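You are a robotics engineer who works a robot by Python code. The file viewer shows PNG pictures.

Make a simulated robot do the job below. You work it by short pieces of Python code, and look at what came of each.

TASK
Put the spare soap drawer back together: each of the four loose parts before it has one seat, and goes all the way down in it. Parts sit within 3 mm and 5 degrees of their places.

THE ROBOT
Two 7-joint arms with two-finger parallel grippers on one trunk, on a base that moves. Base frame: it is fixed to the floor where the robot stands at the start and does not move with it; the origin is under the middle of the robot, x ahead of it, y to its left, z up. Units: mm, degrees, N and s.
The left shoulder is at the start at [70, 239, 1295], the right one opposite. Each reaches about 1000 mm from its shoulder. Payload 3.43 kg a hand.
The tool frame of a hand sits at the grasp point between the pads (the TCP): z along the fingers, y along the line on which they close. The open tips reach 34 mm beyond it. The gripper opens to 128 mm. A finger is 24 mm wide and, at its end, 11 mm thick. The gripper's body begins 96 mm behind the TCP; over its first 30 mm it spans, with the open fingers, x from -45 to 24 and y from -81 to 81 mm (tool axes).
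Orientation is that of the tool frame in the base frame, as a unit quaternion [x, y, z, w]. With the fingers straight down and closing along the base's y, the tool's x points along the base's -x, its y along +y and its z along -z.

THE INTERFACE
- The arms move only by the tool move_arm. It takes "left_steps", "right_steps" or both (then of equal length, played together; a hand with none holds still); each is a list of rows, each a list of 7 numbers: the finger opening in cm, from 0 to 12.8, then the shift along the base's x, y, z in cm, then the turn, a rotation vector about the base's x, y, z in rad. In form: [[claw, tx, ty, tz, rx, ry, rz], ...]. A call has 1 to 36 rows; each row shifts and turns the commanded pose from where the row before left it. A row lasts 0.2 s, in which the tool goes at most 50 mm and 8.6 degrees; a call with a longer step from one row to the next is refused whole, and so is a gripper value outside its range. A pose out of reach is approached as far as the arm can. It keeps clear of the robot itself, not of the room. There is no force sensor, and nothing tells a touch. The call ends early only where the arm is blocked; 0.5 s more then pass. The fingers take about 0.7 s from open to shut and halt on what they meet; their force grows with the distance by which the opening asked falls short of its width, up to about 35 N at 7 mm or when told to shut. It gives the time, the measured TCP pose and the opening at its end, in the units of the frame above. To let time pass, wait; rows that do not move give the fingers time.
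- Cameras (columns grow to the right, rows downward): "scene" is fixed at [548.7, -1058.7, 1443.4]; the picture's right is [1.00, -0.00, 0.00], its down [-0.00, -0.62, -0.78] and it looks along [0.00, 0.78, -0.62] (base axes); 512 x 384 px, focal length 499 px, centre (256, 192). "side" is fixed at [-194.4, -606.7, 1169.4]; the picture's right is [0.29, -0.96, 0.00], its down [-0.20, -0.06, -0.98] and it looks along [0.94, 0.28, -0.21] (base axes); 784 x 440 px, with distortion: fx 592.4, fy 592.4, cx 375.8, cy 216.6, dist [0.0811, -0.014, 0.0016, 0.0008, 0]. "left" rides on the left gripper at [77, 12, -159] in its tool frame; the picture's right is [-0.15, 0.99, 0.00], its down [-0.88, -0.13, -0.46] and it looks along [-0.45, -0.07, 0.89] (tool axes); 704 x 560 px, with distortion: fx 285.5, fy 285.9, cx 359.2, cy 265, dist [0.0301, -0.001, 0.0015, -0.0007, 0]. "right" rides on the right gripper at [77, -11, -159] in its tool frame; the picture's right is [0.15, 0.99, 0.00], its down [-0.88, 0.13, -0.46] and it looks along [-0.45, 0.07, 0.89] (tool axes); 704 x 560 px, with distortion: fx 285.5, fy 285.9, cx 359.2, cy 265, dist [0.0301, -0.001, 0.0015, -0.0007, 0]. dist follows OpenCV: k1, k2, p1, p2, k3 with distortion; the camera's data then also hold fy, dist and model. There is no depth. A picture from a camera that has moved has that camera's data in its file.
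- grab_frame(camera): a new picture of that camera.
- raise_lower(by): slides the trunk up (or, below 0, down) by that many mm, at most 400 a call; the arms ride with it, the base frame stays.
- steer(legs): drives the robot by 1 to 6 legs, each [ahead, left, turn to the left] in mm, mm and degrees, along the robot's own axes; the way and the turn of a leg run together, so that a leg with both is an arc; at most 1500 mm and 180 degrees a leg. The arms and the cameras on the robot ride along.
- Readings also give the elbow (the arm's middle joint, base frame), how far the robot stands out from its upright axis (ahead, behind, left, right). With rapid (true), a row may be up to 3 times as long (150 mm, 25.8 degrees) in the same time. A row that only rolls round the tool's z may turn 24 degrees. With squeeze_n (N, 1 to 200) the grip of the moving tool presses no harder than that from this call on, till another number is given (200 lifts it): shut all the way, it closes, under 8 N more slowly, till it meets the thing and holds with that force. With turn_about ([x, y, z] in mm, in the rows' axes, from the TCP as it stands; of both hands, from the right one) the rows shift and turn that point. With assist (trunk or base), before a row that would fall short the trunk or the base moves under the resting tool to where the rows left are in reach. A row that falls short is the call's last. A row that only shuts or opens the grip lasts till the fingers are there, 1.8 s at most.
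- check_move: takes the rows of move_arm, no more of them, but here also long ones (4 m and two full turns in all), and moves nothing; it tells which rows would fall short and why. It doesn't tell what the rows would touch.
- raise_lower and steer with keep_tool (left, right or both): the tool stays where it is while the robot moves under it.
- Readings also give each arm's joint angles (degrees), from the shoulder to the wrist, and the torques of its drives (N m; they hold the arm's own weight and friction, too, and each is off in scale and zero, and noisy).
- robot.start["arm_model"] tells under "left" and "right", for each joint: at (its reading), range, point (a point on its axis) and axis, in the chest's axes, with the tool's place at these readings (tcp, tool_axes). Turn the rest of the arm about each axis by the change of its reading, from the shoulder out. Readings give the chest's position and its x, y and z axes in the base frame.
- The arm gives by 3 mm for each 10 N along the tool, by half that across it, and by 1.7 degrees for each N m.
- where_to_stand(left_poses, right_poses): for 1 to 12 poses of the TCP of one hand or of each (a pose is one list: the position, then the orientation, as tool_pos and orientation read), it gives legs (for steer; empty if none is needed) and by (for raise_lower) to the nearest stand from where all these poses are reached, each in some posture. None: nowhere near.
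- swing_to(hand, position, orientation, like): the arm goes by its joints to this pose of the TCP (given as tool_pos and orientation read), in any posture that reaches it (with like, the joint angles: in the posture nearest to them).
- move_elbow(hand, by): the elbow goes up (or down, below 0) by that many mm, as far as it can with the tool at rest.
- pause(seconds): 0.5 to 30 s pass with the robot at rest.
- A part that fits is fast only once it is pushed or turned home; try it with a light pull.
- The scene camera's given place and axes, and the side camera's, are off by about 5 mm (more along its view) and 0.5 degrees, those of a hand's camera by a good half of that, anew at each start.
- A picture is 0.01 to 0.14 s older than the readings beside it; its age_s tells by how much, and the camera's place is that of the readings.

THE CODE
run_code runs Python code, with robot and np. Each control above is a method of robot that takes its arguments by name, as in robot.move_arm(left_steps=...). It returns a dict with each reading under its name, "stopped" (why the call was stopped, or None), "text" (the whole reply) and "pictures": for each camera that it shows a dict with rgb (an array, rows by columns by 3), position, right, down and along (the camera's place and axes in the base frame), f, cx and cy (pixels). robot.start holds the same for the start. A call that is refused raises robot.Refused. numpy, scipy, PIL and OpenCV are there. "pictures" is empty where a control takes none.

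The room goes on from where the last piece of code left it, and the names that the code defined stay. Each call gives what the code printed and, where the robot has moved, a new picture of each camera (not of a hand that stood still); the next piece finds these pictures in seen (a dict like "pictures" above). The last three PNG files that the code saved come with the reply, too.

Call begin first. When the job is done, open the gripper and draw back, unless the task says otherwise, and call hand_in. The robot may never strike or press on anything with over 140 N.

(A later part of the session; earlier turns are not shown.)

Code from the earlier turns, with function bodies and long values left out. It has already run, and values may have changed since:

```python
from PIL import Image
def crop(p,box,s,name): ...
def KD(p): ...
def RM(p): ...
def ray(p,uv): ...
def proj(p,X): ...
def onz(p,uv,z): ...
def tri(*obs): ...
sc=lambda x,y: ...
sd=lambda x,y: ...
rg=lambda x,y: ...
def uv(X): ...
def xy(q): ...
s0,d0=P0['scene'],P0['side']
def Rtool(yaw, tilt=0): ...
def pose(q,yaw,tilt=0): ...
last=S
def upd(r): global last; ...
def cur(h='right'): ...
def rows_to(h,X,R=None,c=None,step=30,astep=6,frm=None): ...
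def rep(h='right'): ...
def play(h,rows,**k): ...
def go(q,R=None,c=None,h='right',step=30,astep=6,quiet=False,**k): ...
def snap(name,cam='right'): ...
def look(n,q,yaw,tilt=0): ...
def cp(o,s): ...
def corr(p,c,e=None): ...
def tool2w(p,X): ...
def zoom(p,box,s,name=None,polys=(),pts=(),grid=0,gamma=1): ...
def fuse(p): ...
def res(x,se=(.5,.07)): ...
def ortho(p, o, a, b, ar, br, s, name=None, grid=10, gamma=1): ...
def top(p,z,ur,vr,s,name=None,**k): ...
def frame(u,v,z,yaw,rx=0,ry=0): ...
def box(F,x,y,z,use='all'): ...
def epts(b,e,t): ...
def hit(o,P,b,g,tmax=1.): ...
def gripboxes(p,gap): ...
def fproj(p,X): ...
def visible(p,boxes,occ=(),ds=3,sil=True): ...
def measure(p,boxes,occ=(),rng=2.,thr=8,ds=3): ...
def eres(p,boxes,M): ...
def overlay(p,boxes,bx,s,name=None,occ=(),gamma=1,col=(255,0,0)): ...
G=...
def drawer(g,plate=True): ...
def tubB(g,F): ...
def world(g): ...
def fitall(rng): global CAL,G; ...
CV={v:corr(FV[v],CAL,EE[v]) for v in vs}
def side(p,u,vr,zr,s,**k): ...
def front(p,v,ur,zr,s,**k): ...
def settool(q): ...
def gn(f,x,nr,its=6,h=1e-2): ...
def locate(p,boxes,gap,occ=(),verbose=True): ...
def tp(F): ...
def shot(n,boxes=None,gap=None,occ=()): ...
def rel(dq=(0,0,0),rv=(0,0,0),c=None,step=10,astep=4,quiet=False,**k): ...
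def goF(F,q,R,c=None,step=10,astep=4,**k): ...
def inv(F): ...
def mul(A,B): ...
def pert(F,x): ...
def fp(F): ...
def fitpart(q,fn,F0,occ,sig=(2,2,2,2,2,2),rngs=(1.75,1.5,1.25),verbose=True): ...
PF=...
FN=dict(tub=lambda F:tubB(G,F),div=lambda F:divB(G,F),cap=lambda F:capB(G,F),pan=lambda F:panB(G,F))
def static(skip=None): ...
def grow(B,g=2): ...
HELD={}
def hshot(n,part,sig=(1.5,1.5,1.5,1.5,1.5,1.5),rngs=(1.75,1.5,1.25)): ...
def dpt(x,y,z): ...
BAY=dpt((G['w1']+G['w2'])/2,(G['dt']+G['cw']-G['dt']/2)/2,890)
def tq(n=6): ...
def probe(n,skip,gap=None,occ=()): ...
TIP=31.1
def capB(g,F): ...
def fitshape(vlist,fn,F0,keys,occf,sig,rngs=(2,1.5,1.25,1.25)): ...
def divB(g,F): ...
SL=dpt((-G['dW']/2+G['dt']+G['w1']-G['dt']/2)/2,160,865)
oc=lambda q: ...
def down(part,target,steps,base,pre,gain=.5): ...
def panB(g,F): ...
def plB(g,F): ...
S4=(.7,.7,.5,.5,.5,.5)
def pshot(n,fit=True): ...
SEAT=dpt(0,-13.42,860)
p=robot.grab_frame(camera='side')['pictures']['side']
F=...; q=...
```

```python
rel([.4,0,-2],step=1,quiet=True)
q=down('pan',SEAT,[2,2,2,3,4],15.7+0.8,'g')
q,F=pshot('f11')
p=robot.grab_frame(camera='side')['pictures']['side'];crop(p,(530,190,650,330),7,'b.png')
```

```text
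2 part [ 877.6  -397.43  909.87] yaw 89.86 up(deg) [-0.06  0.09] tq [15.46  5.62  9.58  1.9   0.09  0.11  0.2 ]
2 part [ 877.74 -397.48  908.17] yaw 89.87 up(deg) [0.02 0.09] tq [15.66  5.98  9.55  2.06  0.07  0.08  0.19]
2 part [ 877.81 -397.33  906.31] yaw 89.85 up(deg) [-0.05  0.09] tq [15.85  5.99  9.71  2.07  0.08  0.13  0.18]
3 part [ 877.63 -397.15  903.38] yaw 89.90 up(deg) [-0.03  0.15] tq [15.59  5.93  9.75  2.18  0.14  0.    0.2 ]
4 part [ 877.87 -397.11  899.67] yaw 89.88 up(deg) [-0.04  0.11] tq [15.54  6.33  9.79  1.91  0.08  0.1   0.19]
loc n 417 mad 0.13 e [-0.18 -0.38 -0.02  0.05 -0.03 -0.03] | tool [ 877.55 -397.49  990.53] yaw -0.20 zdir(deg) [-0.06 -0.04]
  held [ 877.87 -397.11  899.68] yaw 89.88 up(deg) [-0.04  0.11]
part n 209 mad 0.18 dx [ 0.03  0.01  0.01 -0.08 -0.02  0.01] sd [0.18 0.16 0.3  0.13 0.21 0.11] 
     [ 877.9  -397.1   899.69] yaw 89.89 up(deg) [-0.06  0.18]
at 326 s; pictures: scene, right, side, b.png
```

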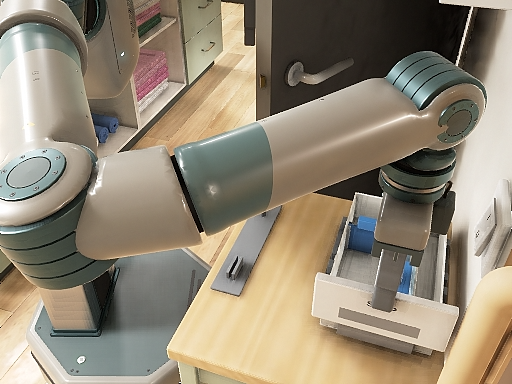

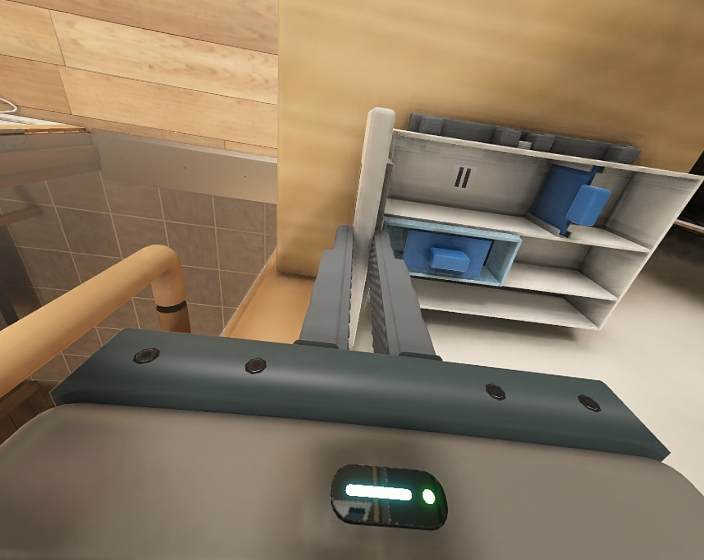

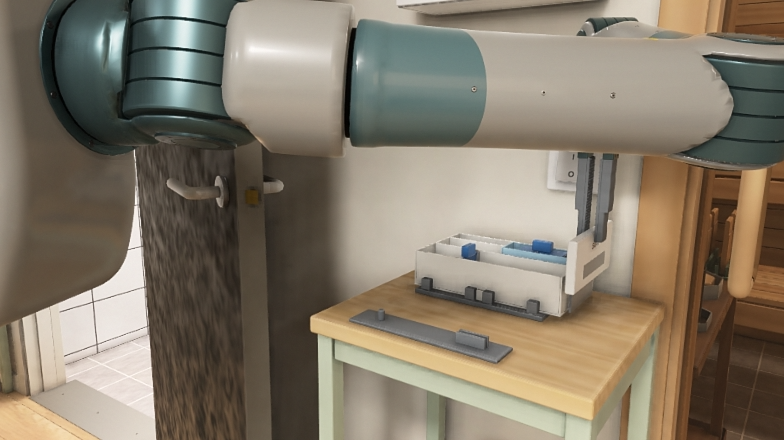

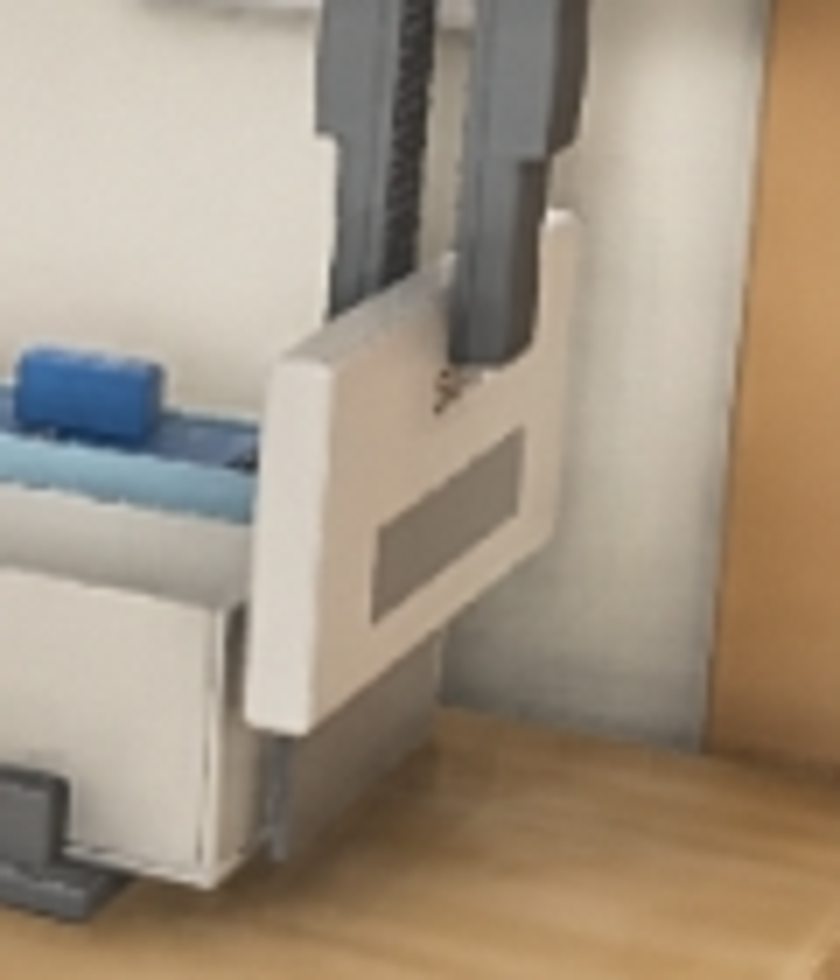

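```python
q=down('pan',SEAT,[8,8,7],15.7+0.8,'h')
z=uv(q['tool'][0])[2];print(z)
q=down('pan',SEAT,[z-961.5],15.7+0.8,'i')
q,F=pshot('f12')
p=robot.grab_frame(camera='side')['pictures']['side'];crop(p,(530,210,650,350),7,'b.png')
```

```text
8 part [ 878.27 -397.    891.09] yaw 89.88 up(deg) [-0.04  0.03] tq [15.32  6.26  9.88  1.84  0.09  0.12  0.19]
8 part [ 877.78 -397.08  883.98] yaw 89.88 up(deg) [-0.06  0.09] tq [15.62  6.64  9.77  2.13  0.05  0.13  0.17]
7 part [ 877.98 -397.07  876.28] yaw 89.88 up(deg) [-0.08  0.11] tq [15.32  6.75  9.97  1.87  0.09  0.13  0.19]
967.1306363677484
5.630636367748366 part [ 878.05 -397.15  871.15] yaw 89.86 up(deg) [-0.11  0.13] tq [15.48  7.2   9.8   2.07  0.08  0.1   0.2 ]
loc n 337 mad 0.14 e [ 0.17 -1.08  0.41  0.08  0.04 -0.01] | tool [ 877.64 -397.49  961.99] yaw -0.21 zdir(deg) [ 0.01 -0.06]
  held [ 878.05 -397.15  871.14] yaw 89.86 up(deg) [-0.1   0.13]
part n 195 mad 0.1 dx [-0.03  0.08  0.   -0.04 -0.    0.01] sd [0.19 0.15 0.3  0.12 0.22 0.12] 
     [ 878.02 -397.06  871.15] yaw 89.87 up(deg) [-0.1   0.17]
at 338 s; pictures: scene, right, side, b.png
```

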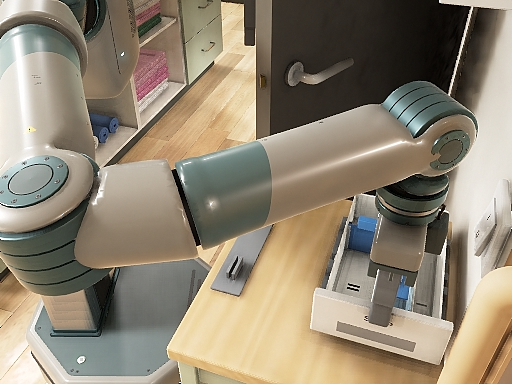

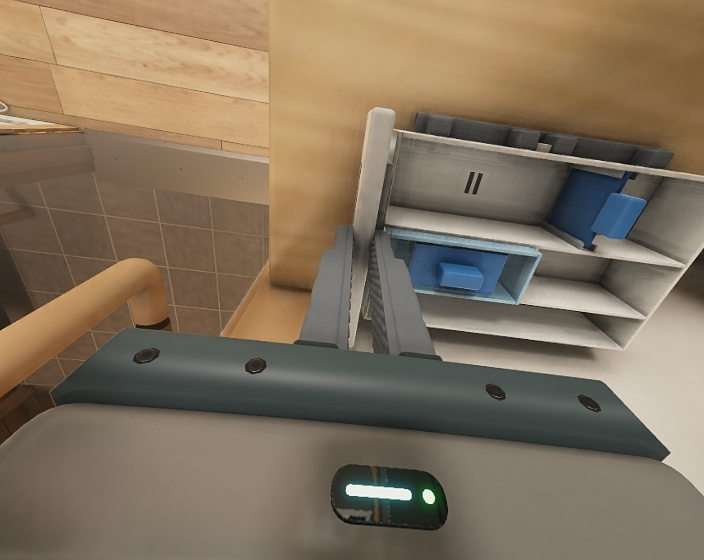

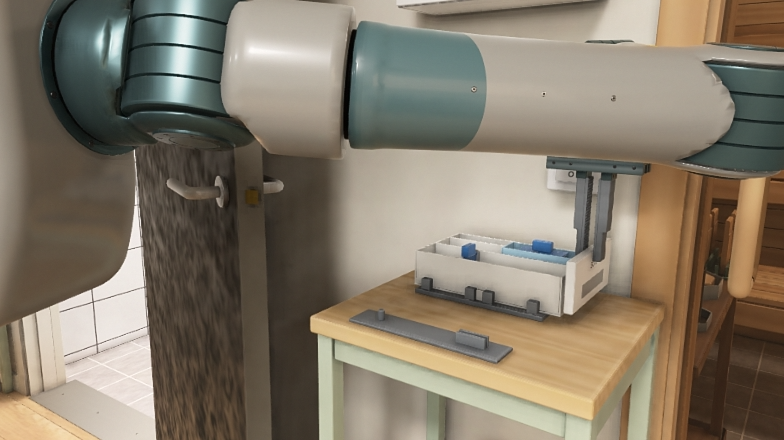

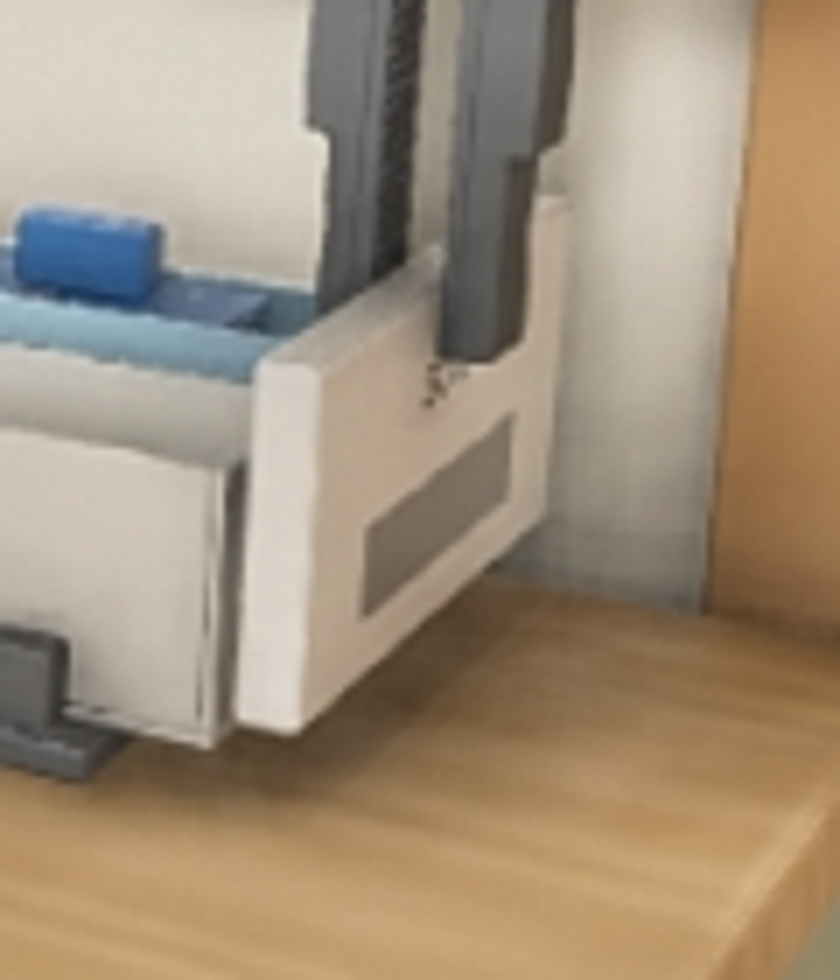

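```python
rel(c=1.45); rel(c=2.6)
rel([0,0,25],step=5)
F0=frame(SEAT[0],SEAT[1],859,89.92)
q=shot('f13',static('pan'),occ=grow(FN['pan'](F0),4))
F=fitpart(q,FN['pan'],F0,gripboxes(q,26)+static('pan'),(1,1,4,1,1,.5),rngs=(2.5,2,1.5,1.25));PF['pan']=F
overlay(q,FN['pan'](F)+drawer(G),(310,70,470,340),5,'a.png',occ=gripboxes(q,26));
p=robot.grab_frame(camera='side')['pictures']['side'];crop(p,(530,210,650,350),7,'b.png')
```

```text
right uvz [ 877.46 -396.24  961.2 ] rv(uvz) [ 0.09  0.13 -0.21] gap 14.3 stopped None t 338.6
   j [71.9, 74.5, -64.3, 94.4, -94.1, 98.5, -142.3] tq [15.18, 6.96, 9.32, 2.38, 0.07, 0.22, 0.2] elb [ 590.92 -576.58 1152.6 ]
right uvz [ 877.9  -396.62  961.4 ] rv(uvz) [ 0.08  0.24 -0.21] gap 26.2 stopped None t 339.4
   j [71.9, 74.4, -64.3, 94.3, -94.1, 98.5, -142.3] tq [15.38, 6.42, 9.41, 1.76, 0.15, 0.19, 0.22] elb [ 589.93 -574.59 1151.5 ]
right uvz [ 878.45 -397.28  986.8 ] rv(uvz) [ 0.08  0.24 -0.21] gap 26.2 stopped None t 340.7
   j [74.1, 74.1, -63.1, 94.0, -93.4, 101.8, -142.3] tq [15.54, 5.44, 9.51, 1.42, 0.06, 0.27, 0.24] elb [ 593.25 -574.72 1158.4 ]
loc n 409 mad 0.12 e [ 0.04 -0.87 -0.1   0.08  0.01 -0.  ] | tool [ 878.04 -397.51  987.19] yaw -0.21 zdir(deg) [-0.24  0.01]
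part n 381 mad 0.23 dx [ 0.66 -0.28  7.06  0.04 -0.57 -0.34] sd [0.36 0.11 2.31 0.16 0.39 0.07] 
     [ 878.58 -397.53  866.06] yaw 89.58 up(deg) [-0.57 -0.03]
at 341 s; pictures: scene, right, side, a.png, b.png
```

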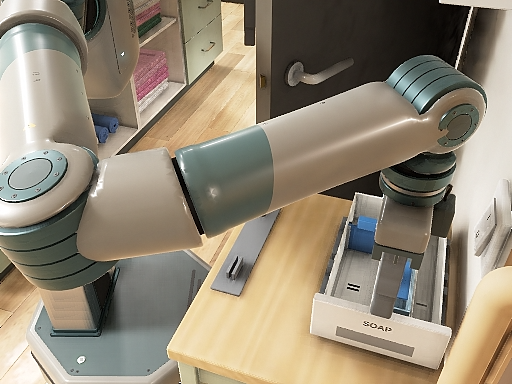

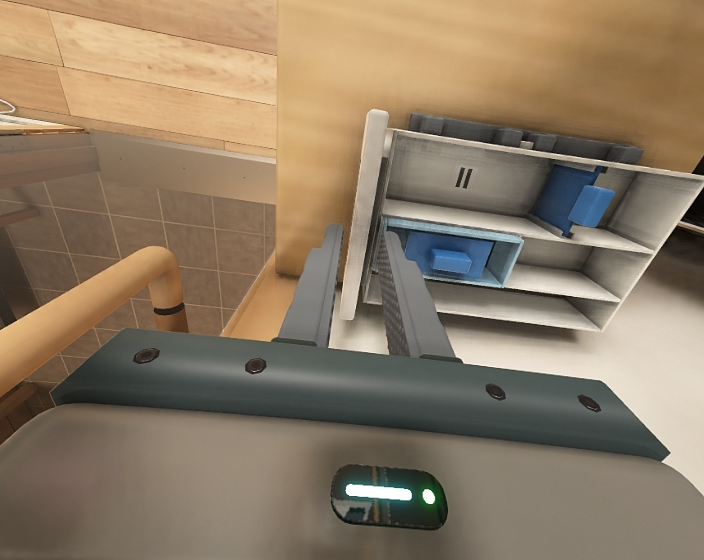

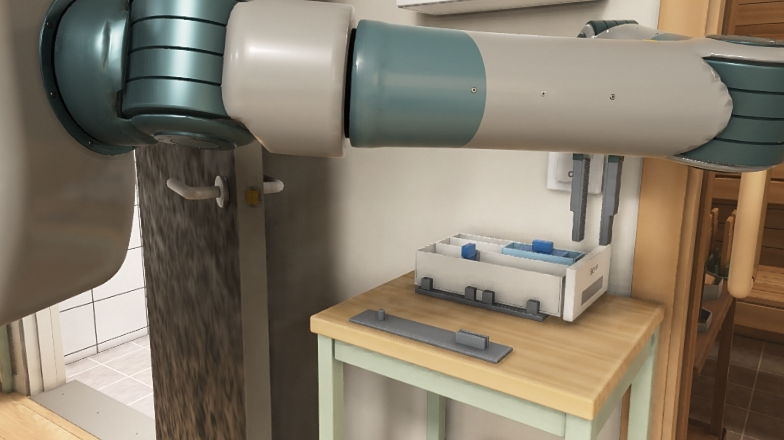

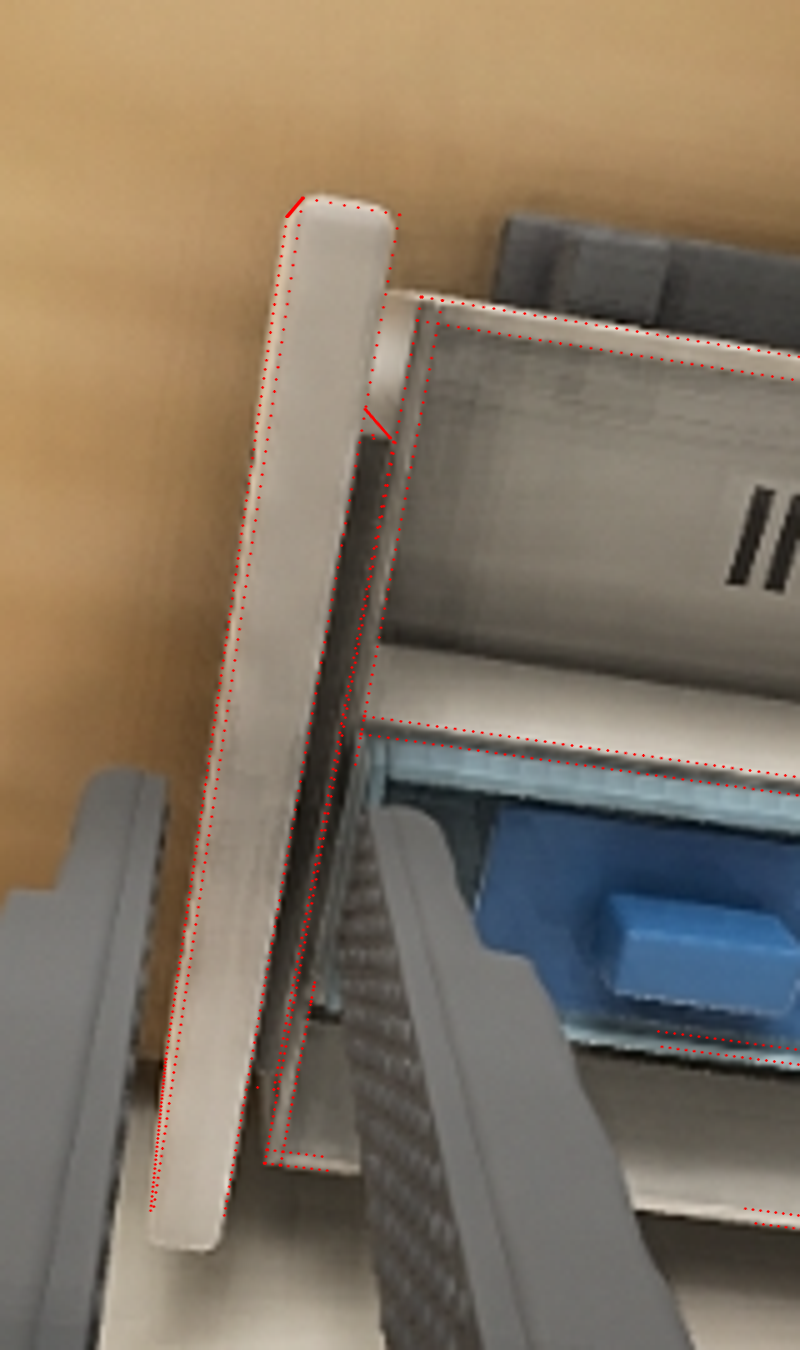

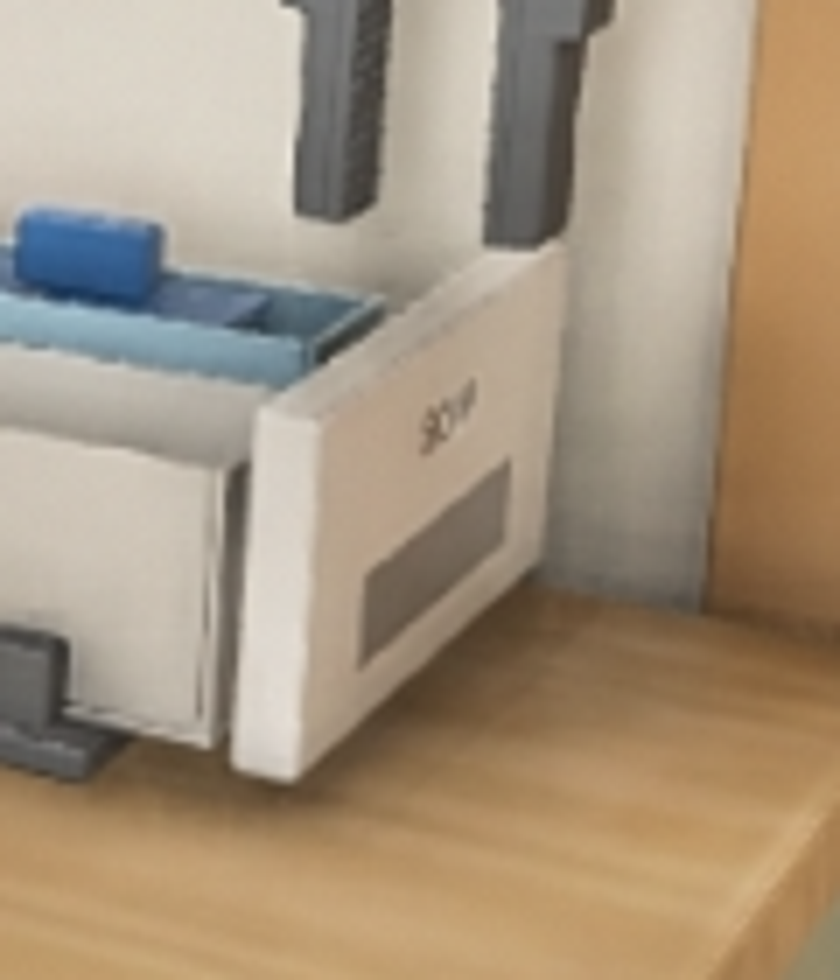

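```python
rel(c=0)
goF(q['tool'],[878,-397.5,972],Rtool(0),step=4)
oc=grow(FN['pan'](F0),8)
q=probe('k0','pan',occ=oc)
for i in range(7):
    rel([0,0,-1.5],quiet=True);t=tq(3);q=probe('k%d'%(i+1),'pan',occ=oc)
    if t[0]<12.9: break
p=robot.grab_frame(camera='side')['pictures']['side'];crop(p,(530,210,650,350),7,'b.png')
```

```text
right uvz [ 878.6  -397.12  987.9 ] rv(uvz) [-0.04  0.23 -0.1 ] gap 0.0 stopped None t 341.8
   j [74.2, 74.1, -63.0, 93.9, -93.4, 102.0, -142.3] tq [15.86, 5.81, 9.81, 1.83, 0.07, 0.19, 0.2] elb [ 593.25 -574.72 1158.4 ]
right uvz [ 878.63 -396.89  970.8 ] rv(uvz) [-0.19 -0.26  0.26] gap 0.0 stopped None t 343.1
   j [72.6, 74.4, -63.5, 94.6, -94.3, 99.7, -142.6] tq [14.69, 6.95, 9.45, 2.16, 0.03, 0.05, 0.13] elb [ 591.13 -574.71 1153.2 ]
k0 tool [ 878.08 -397.77  971.78] yaw 0.30 zdir(deg) [ 0.3  -0.24] read z 970.7 tq [15.09  6.67  9.38  2.12  0.01  0.12  0.23]
k1 tool [ 878.03 -397.56  970.38] yaw 0.26 zdir(deg) [ 0.29 -0.28] read z 970.7 tq [15.24  6.83  9.39  2.04  0.04  0.14  0.18]
k2 tool [ 878.11 -397.59  968.81] yaw 0.29 zdir(deg) [ 0.29 -0.24] read z 968.5 tq [15.27  6.94  9.44  2.16  0.03  0.13  0.19]
k3 tool [ 878.09 -397.61  967.5 ] yaw 0.29 zdir(deg) [ 0.3  -0.25] read z 967.1 tq [15.18  6.84  9.6   2.04  0.05  0.11  0.17]
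k4 tool [ 877.98 -397.12  967.23] yaw 0.31 zdir(deg) [ 0.3  -0.26] read z 966.5 tq [13.62  6.22  8.36  1.96  0.16  0.02  0.16]
k5 tool [ 877.97 -397.12  967.21] yaw 0.31 zdir(deg) [ 0.31 -0.26] read z 966.5 tq [12.62  5.85  7.57  2.1   0.24 -0.    0.18]
k6 tool [ 877.93 -397.1   967.15] yaw 0.31 zdir(deg) [ 0.35 -0.26] read z 966.5 tq [10.89  5.09  6.15  2.35  0.31 -0.11  0.21]
at 369 s; pictures: scene, right, side, b.png
```

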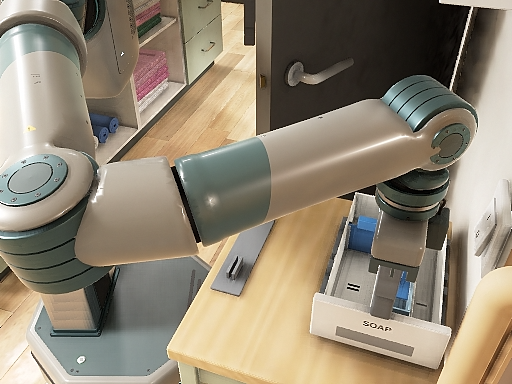

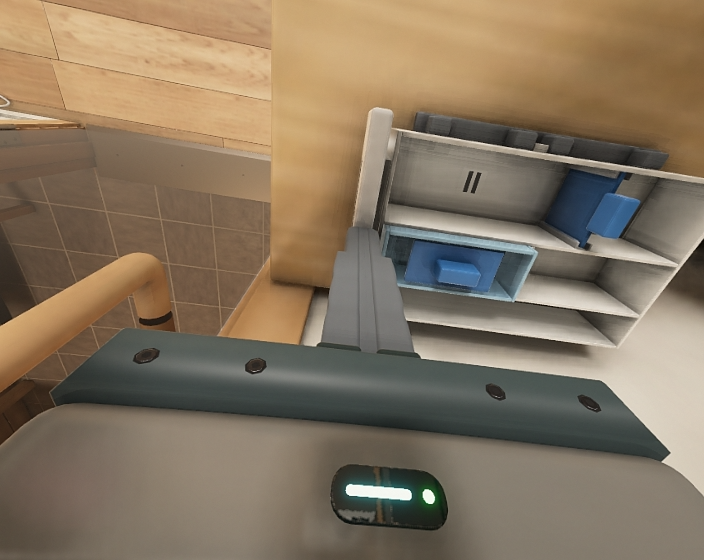

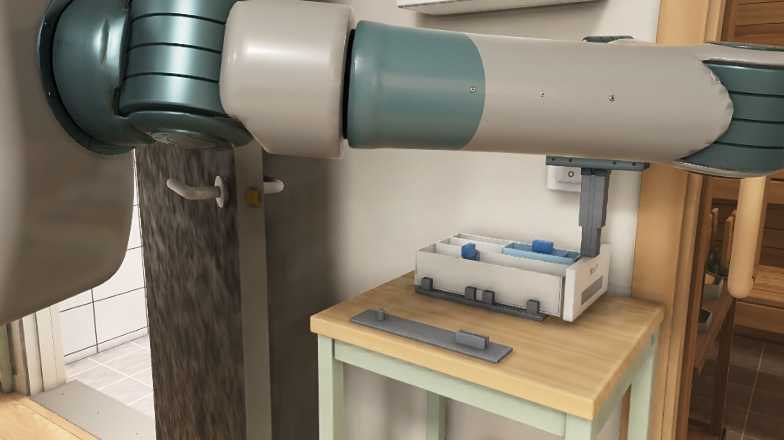

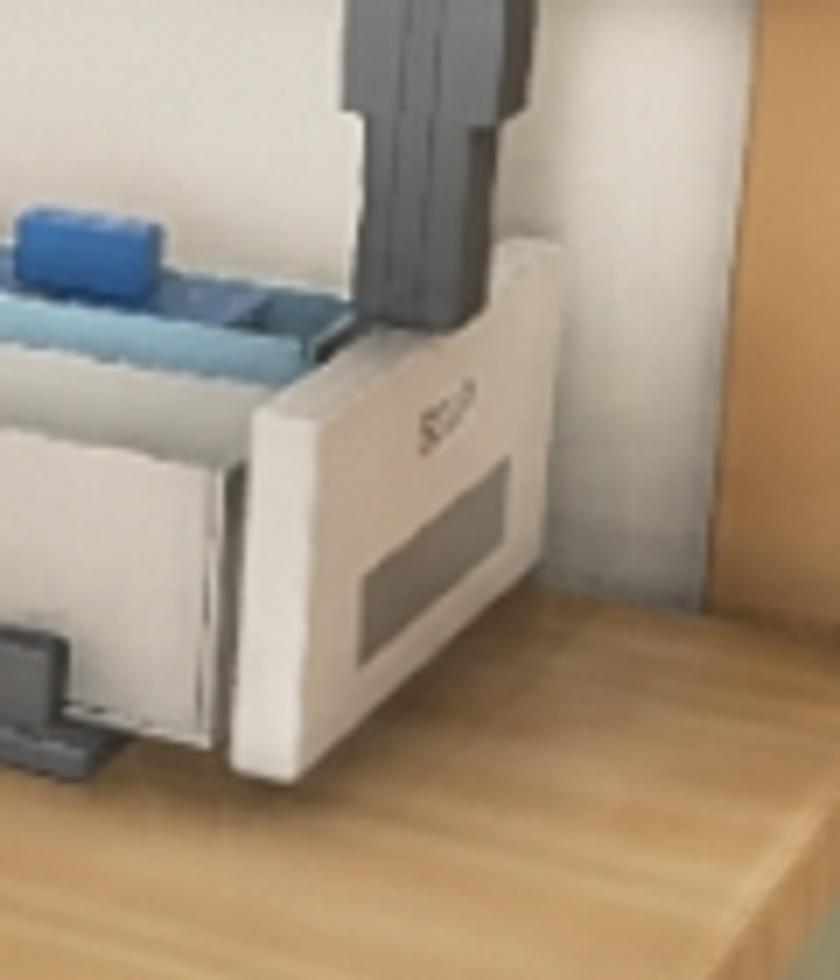

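```python
PF['pan']=frame(SEAT[0],SEAT[1]-.1,861.3,89.85)
rel([0,0,28],step=5)
go([870,-330,992],Rtool(0),step=12); q=shot('z1',static())
go([845,-360,992],Rtool(-60),step=12,astep=5); q=shot('z2',static())
go([845,-420,992],Rtool(-90),step=12,astep=5); q=shot('z3',static())
go([800,-440,992],Rtool(-10),step=12,astep=5); q=shot('z4',static())
go([790,-300,1000],Rtool(0),step=12,astep=5); q=shot('z5',static())
vl=['z1','z2','z3','z4','z5']
for k,tg in dict(tub=BAY,cap=BAY,div=SL,pan=SEAT).items():
    print(k,'seat u,v',tg[:2])
    PF[k]=fitpart([CV[v] for v in vl],FN[k],PF[k],[gripboxes(CV[v],0)+static(k) for v in vl],(2,2,2,2,2,2),rngs=(1.5,1.25))
zoom(CV['z1'],(250,50,680,350),3.4,'a.png',gamma=.85);zoom(CV['z3'],(270,0,600,240),4,'b.png',gamma=.85);zoom(CV['z4'],(330,170,704,380),4,'c.png',gamma=.85);
```

```text
right uvz [ 878.32 -397.53  991.3 ] rv(uvz) [-0.17 -0.38  0.26] gap 0.0 stopped None t 370.8
   j [74.1, 74.2, -62.4, 94.5, -93.8, 102.3, -142.4] tq [15.9, 5.64, 9.71, 1.8, 0.09, 0.19, 0.22] elb [ 591.76 -574.7  1157.6 ]
right uvz [ 869.85 -327.71  992.3 ] rv(uvz) [ 0.11  0.02 -0.33] gap 0.0 stopped None t 372.6
   j [76.0, 69.1, -62.4, 99.2, -92.7, 104.7, -132.2] tq [16.52, 5.26, 9.24, 1.92, 0.12, 0.01, 0.14] elb [ 620.46 -549.23 1146.2 ]
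loc n 487 mad 0.14 e [-0.15 -0.27  0.42  0.03 -0.01 -0.08] | tool [ 869.52 -329.03  992.59] yaw -0.22 zdir(deg) [0.01 0.22]
right uvz [ 844.77 -363.14  992.  ] rv(uvz) [  0.12   0.02 -59.82] gap 0.0 stopped None t 376.1
   j [73.1, 74.5, -60.2, 102.9, -91.4, 103.9, -74.2] tq [14.8, 6.64, 9.97, 1.57, 0.17, 0.13, 0.21] elb [ 589.06 -572.67 1147.8 ]
loc n 505 mad 0.15 e [-0.16 -0.04  0.16  0.01 -0.02 -0.03] | tool [ 844.08 -362.02  992.26] yaw -59.78 zdir(deg) [-0.05  0.06]
right uvz [ 846.08 -418.5   991.  ] rv(uvz) [ -0.31   0.33 -90.06] gap 0.0 stopped None t 378.5
   j [71.4, 79.0, -59.3, 99.0, -91.3, 103.0, -52.0] tq [12.48, 7.82, 9.87, 1.8, 0.03, 0.18, 0.22] elb [ 565.98 -593.57 1156.2 ]
loc n 414 mad 0.27 e [-0.32 -0.76 -0.05  0.06  0.03 -0.02] | tool [ 844.99 -419.37  991.24] yaw -90.07 zdir(deg) [-0.35 -0.04]
right uvz [ 798.21 -439.86  992.4 ] rv(uvz) [  0.26  -0.19 -10.06] gap 0.0 stopped None t 382.9
   j [68.5, 87.0, -59.0, 106.9, -88.3, 99.0, -131.2] tq [9.63, 8.91, 9.4, 0.81, 0.1, 0.01, 0.14] elb [ 512.45 -625.22 1175.3 ]
loc n 394 mad 0.19 e [-0.27 -0.64  0.09  0.03 -0.   -0.06] | tool [ 798.34 -440.4   992.63] yaw -10.06 zdir(deg) [0.27 0.18]
right uvz [ 789.55 -300.34  999.2 ] rv(uvz) [0.   0.   0.26] gap 0.0 stopped None t 386.3
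   j [71.6, 72.8, -57.9, 116.0, -88.6, 105.3, -119.5] tq [14.84, 5.93, 8.81, 1.67, 0.08, 0.1, 0.1] elb [ 599.88 -569.7  1146.8 ]
loc n 331 mad 0.14 e [ 0.1   0.49  0.52 -0.    0.02 -0.03] | tool [ 788.99 -299.53 1000.27] yaw 0.35 zdir(deg) [-0.1  -0.02]
tub seat u,v [ 890.99 -322.33]
part n 562 mad 0.16 dx [ 0.2   0.27 -0.76 -0.19 -1.02 -0.04] sd [0.21 0.16 0.19 0.29 0.3  0.14] 
     [ 891.3  -322.07  891.32] yaw 89.97 up(deg) [-0.85  0.31]
cap seat u,v [ 890.99 -322.33]
part n 234 mad 0.17 dx [-0.36 -1.32  1.9  -1.57 -1.93 -0.28] sd [0.57 0.29 0.34 0.55 1.04 0.25] 
     [ 890.28 -323.23  896.35] yaw -0.24 up(deg) [-1.93  1.6 ]
div seat u,v [ 835.32 -223.77]
part n 359 mad 0.17 dx [-0.5  -0.57  0.84 -0.14  0.29  0.06] sd [0.48 0.56 0.28 0.53 0.45 0.31] 
     [ 834.66 -224.3   862.89] yaw 89.96 up(deg) [0.21 0.24]
pan seat u,v [ 877.92 -397.25]
part n 756 mad 0.12 dx [-0.04 -0.12 -0.2  -0.19 -0.02 -0.08] sd [0.15 0.14 0.25 0.13 0.19 0.05] 
     [ 877.88 -397.47  861.1 ] yaw 89.77 up(deg) [-0.02  0.19]
at 387 s; pictures: scene, right, side, a.png, b.png, c.png
```

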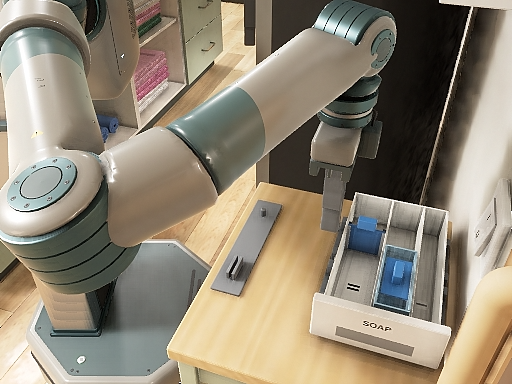

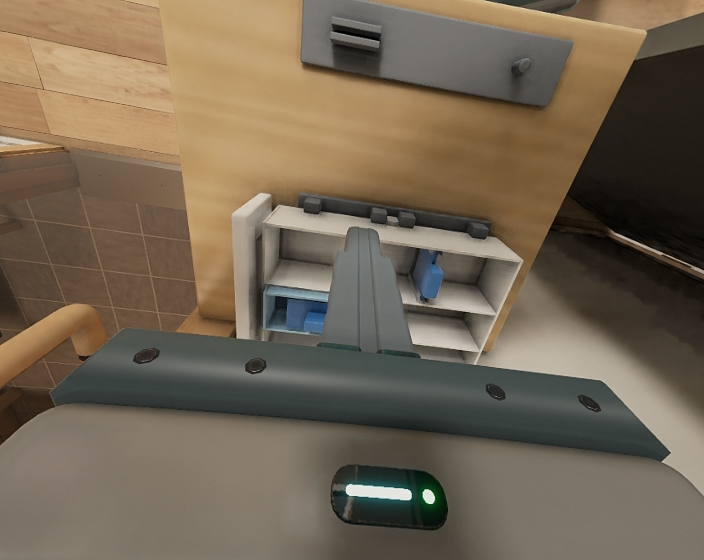

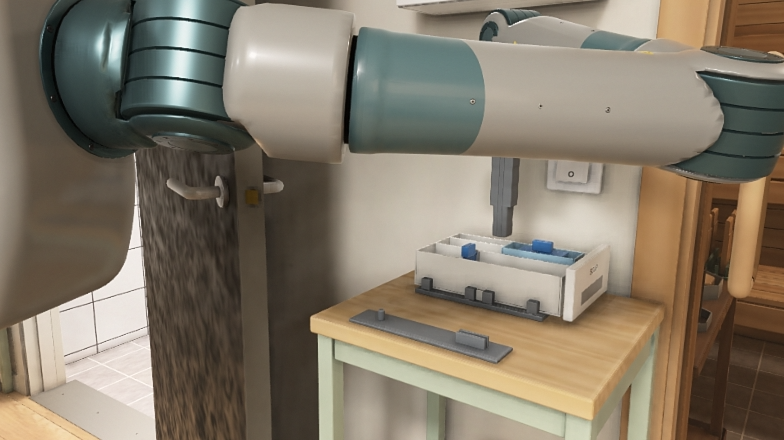

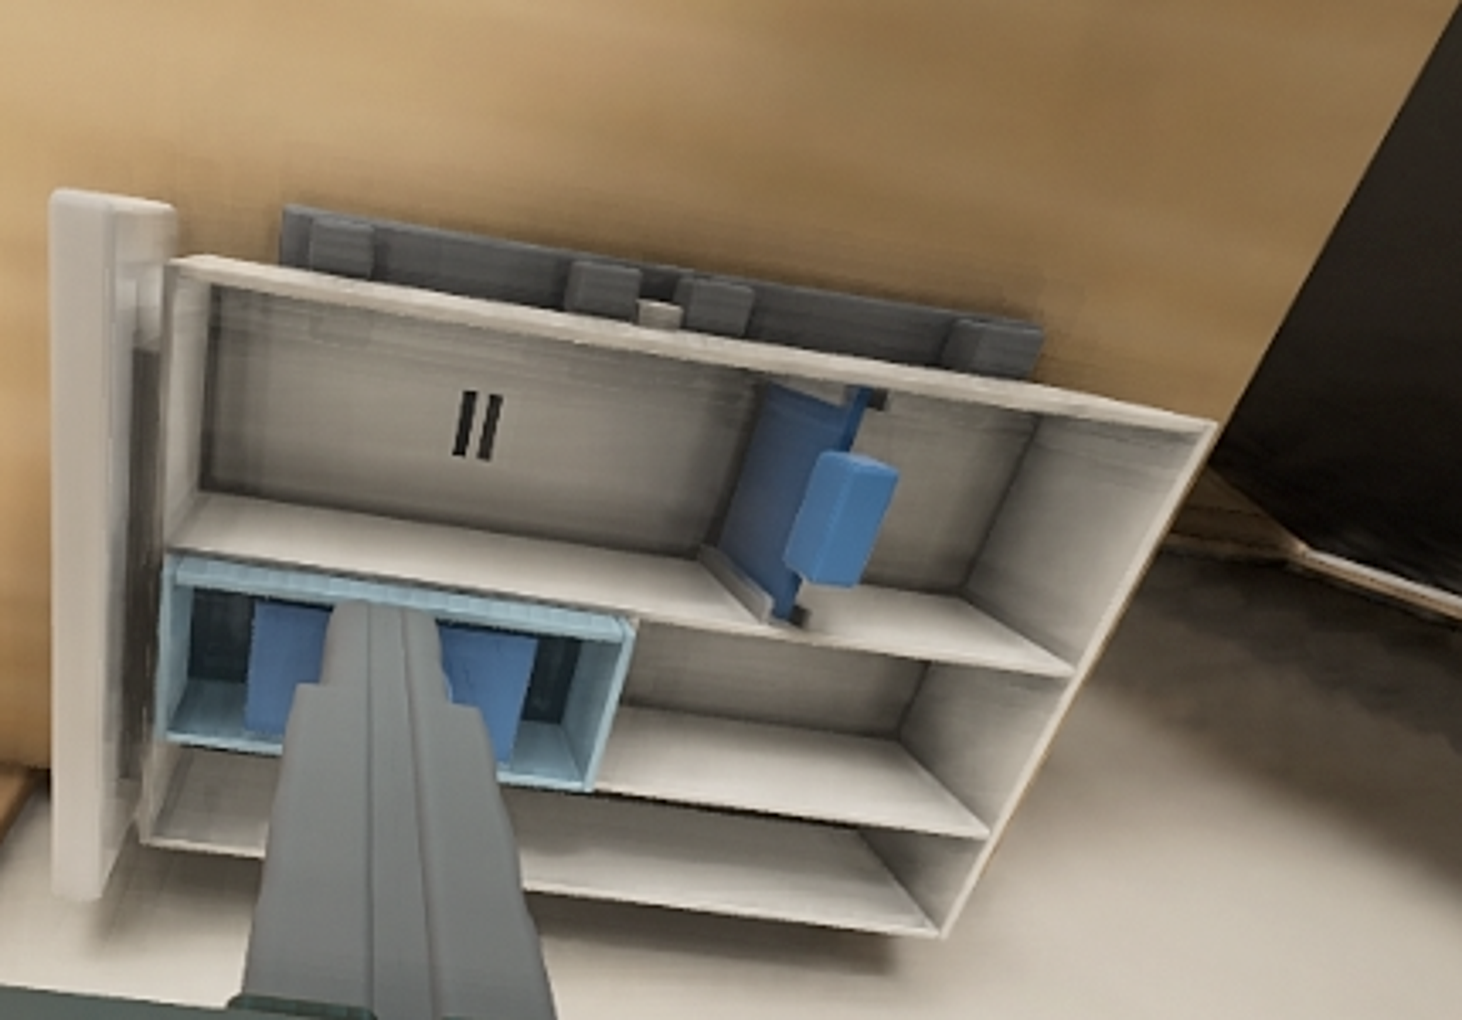

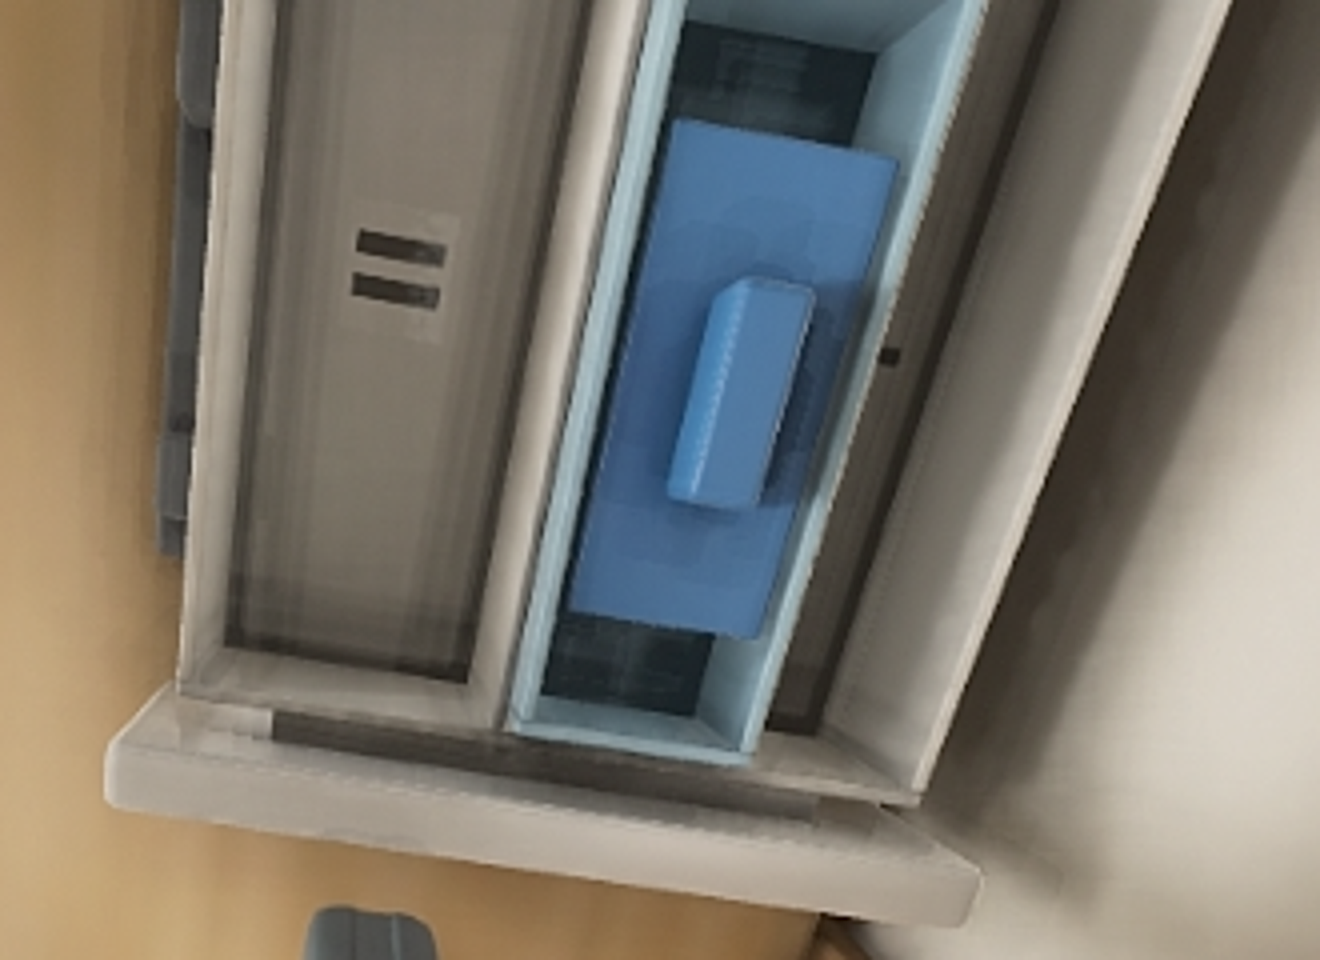

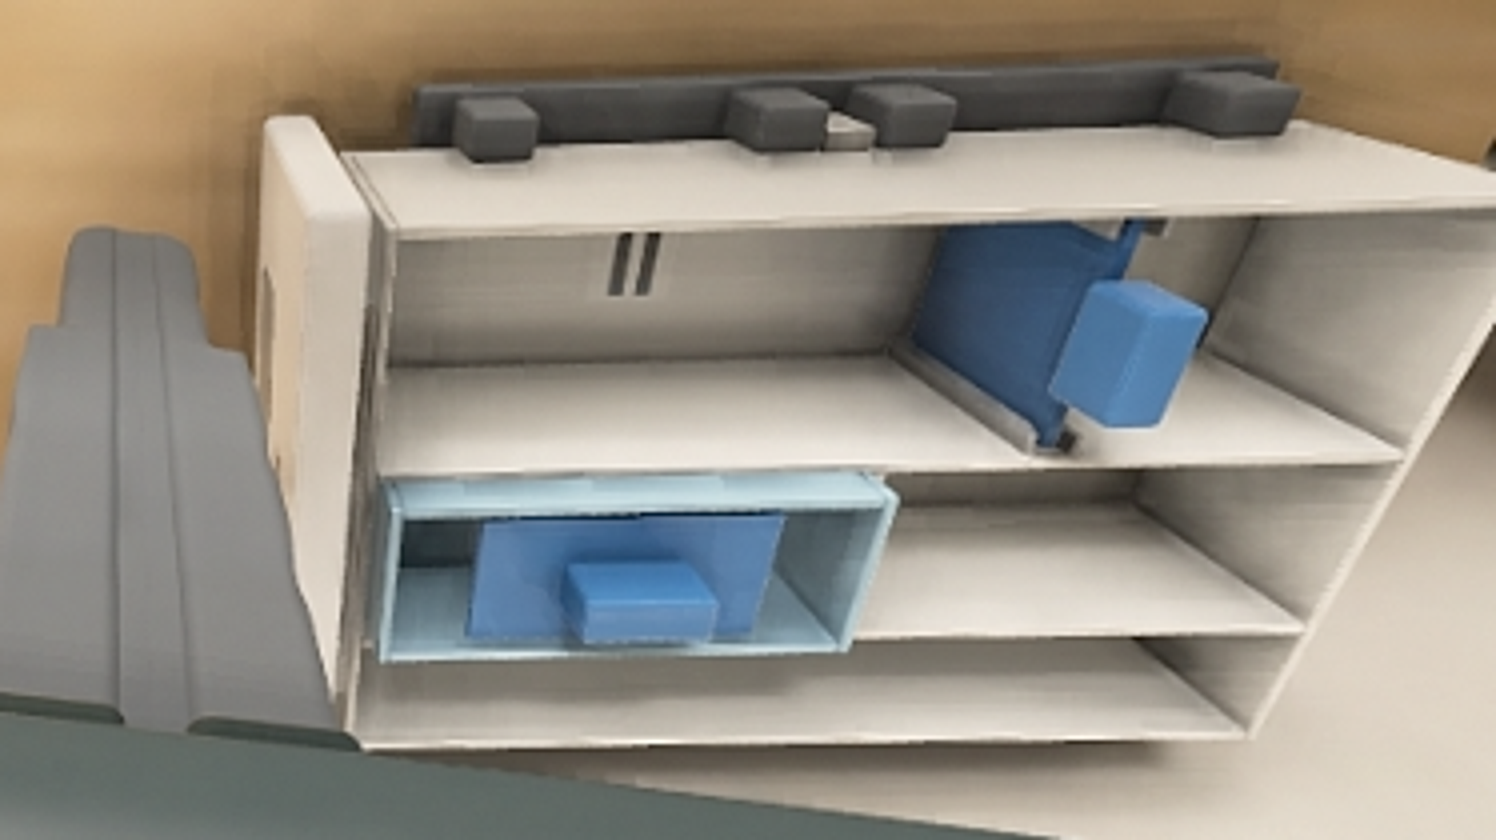

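```python
PF['cap']=frame(891,-322.3,894.2,0);PF['tub']=frame(891.05,-322.4,891.8,90)
goF(q['tool'],[891,-322.5,995],Rtool(0),step=12)
q=shot('z6',static())
goF(q['tool'],[891,-322.5,977],Rtool(0),step=4)
oc=grow(FN['cap'](PF['cap']),3)
q=probe('m0','cap',occ=oc)
for i in range(6):
    rel([0,0,-1.5],quiet=True);t=tq(2);q=probe('m%d'%(i+1),'cap',occ=oc)
    if t[0]<15.8: break
print('expected touch at TCP z',894.1+G['cT']-856+TIP)
pa=robot.grab_frame(camera='side')['pictures']['side']
rel([0,0,24],step=5)
pb=robot.grab_frame(camera='side')['pictures']['side']
Image.fromarray(np.hstack([zoom(pa,(500,225,590,275),9),zoom(pb,(500,225,590,275),9)])).save('a.png')
```

```text
right uvz [ 893.08 -322.4   996.1 ] rv(uvz) [-0.04  0.23  0.01] gap 0.0 stopped None t 389.2
   j [73.7, 65.5, -58.8, 94.5, -95.7, 106.7, -134.7] tq [18.76, 5.16, 9.24, 1.96, 0.07, 0.21, 0.15] elb [ 637.87 -531.54 1139.5 ]
loc n 573 mad 0.16 e [-0.17 -0.96 -0.14  0.04 -0.03 -0.11] | tool [ 892.04 -322.83  994.95] yaw 0.07 zdir(deg) [-0.23 -0.12]
right uvz [ 890.97 -323.96  976.2 ] rv(uvz) [ 0.04 -0.23  0.01] gap 0.0 stopped None t 391.3
   j [71.6, 66.1, -59.1, 95.4, -96.4, 104.2, -134.6] tq [17.47, 5.86, 9.15, 2.2, -0.03, 0.04, 0.17] elb [ 632.43 -536.05 1134.6 ]
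m0 tool [ 890.75 -323.29  976.61] yaw 0.08 zdir(deg) [0.18 0.09] read z 976.3 tq [18.08  6.33  9.2   2.52  0.03  0.11  0.18]
m1 tool [ 890.74 -323.1   975.26] yaw 0.09 zdir(deg) [0.18 0.09] read z 974.3 tq [18.05  6.38  9.29  2.35  0.06  0.1   0.18]
m2 tool [ 890.68 -322.93  974.77] yaw 0.08 zdir(deg) [0.19 0.04] read z 973.9 tq [16.77  5.57  8.3   2.64  0.22  0.03  0.19]
m3 tool [ 890.61 -322.92  974.72] yaw 0.05 zdir(deg) [0.21 0.03] read z 973.9 tq [15.24  5.38  7.48  2.48  0.26 -0.07  0.2 ]
expected touch at TCP z 972.7445226592441
right uvz [ 890.18 -323.18  995.3 ] rv(uvz) [ 0.04 -0.23  0.01] gap 0.0 stopped None t 405.4
   j [73.5, 65.8, -58.4, 95.1, -95.7, 106.5, -134.5] tq [18.46, 4.85, 8.79, 2.07, 0.1, 0.2, 0.2] elb [ 634.16 -530.91 1141.7 ]
at 405 s; pictures: scene, right, side, a.png
```

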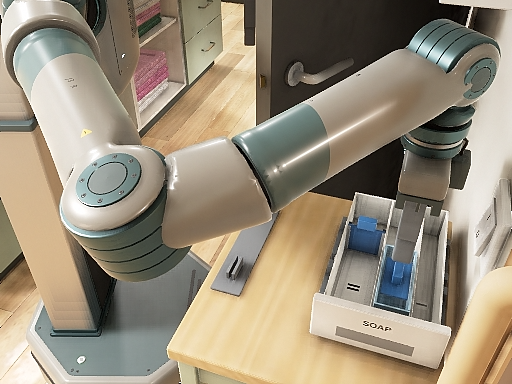

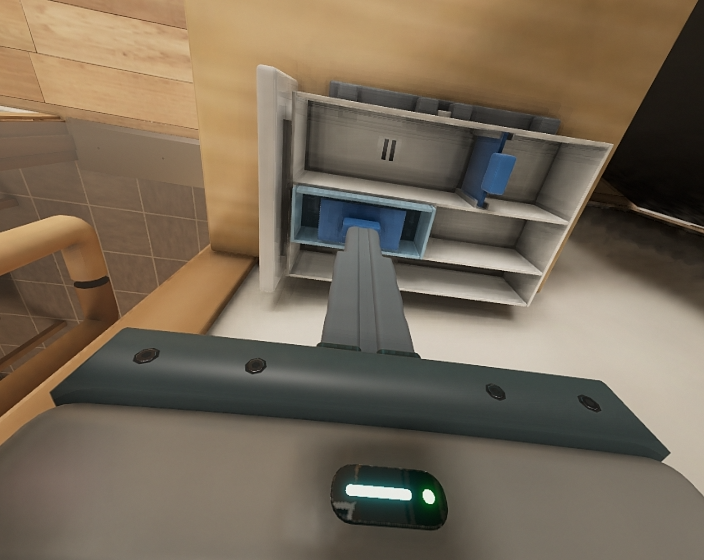

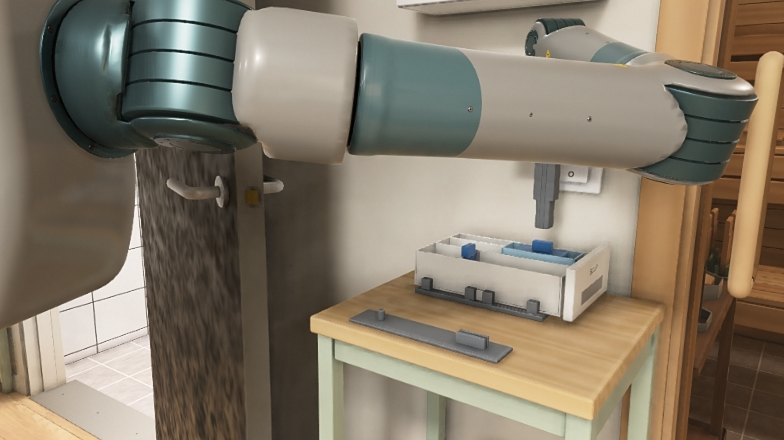

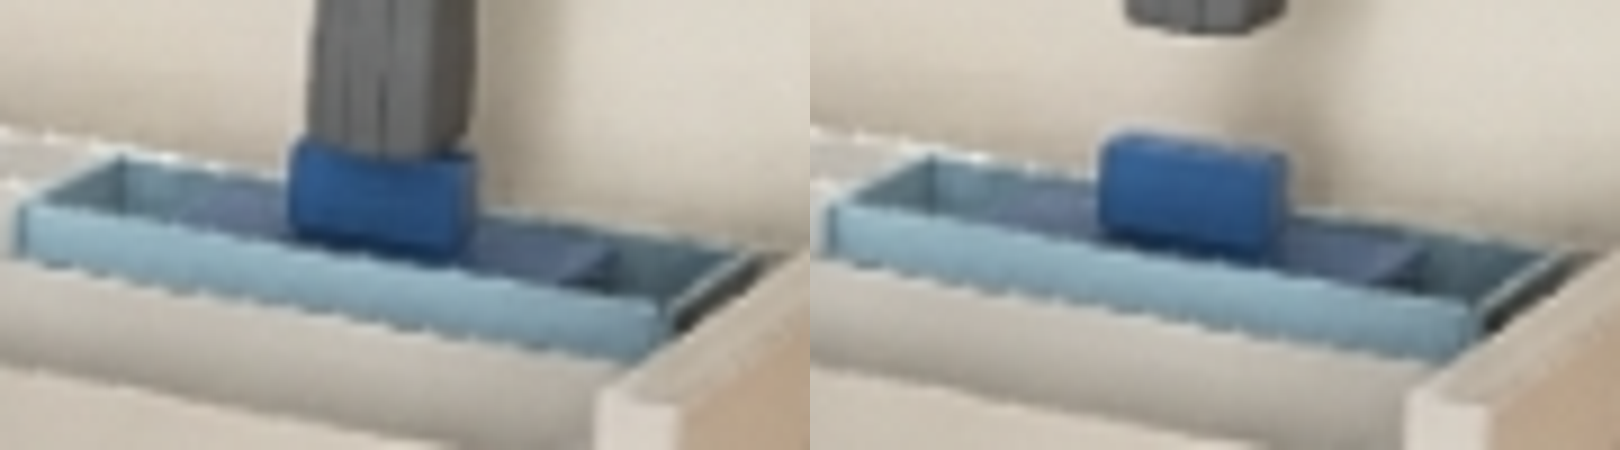

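```python
go([790,-340,1000],Rtool(0),step=15)
r=upd(robot.raise_lower(by=120))
go([680,-400,1130],Rtool(0),step=20,c=12.8)
upd(robot.pause(seconds=2))
pa=robot.grab_frame(camera='side')['pictures']['side'];pb=robot.grab_frame(camera='scene')['pictures']['scene']
crop(pb,(160,150,512,384),4,'a.png');crop(pa,(300,120,680,400),4,'b.png')
Image.fromarray(np.hstack([zoom(d0,(535,125,615,205),6),zoom(pa,(535,125,615,205),6)])).save('c.png')
```

```text
right uvz [ 790.73 -339.89  999.4 ] rv(uvz) [0.   0.   0.01] gap 0.0 stopped None t 407.3
   j [69.2, 77.3, -56.1, 114.4, -88.6, 104.2, -125.1] tq [13.23, 6.8, 9.25, 1.13, 0.15, 0.21, 0.08] elb [ 571.44 -587.9  1155.6 ]
right uvz [ 678.76 -400.   1130.9 ] rv(uvz) [0.   0.   0.01] gap 127.5 stopped None t 411.4
   j [66.5, 97.1, -56.4, 130.0, -81.4, 95.9, -126.9] tq [4.64, 8.2, 8.16, -0.08, 0.09, 0.21, 0.18] elb [ 449.51 -644.23 1329.1 ]
at 413 s; pictures: scene, right, left, side, a.png, b.png, c.png
```

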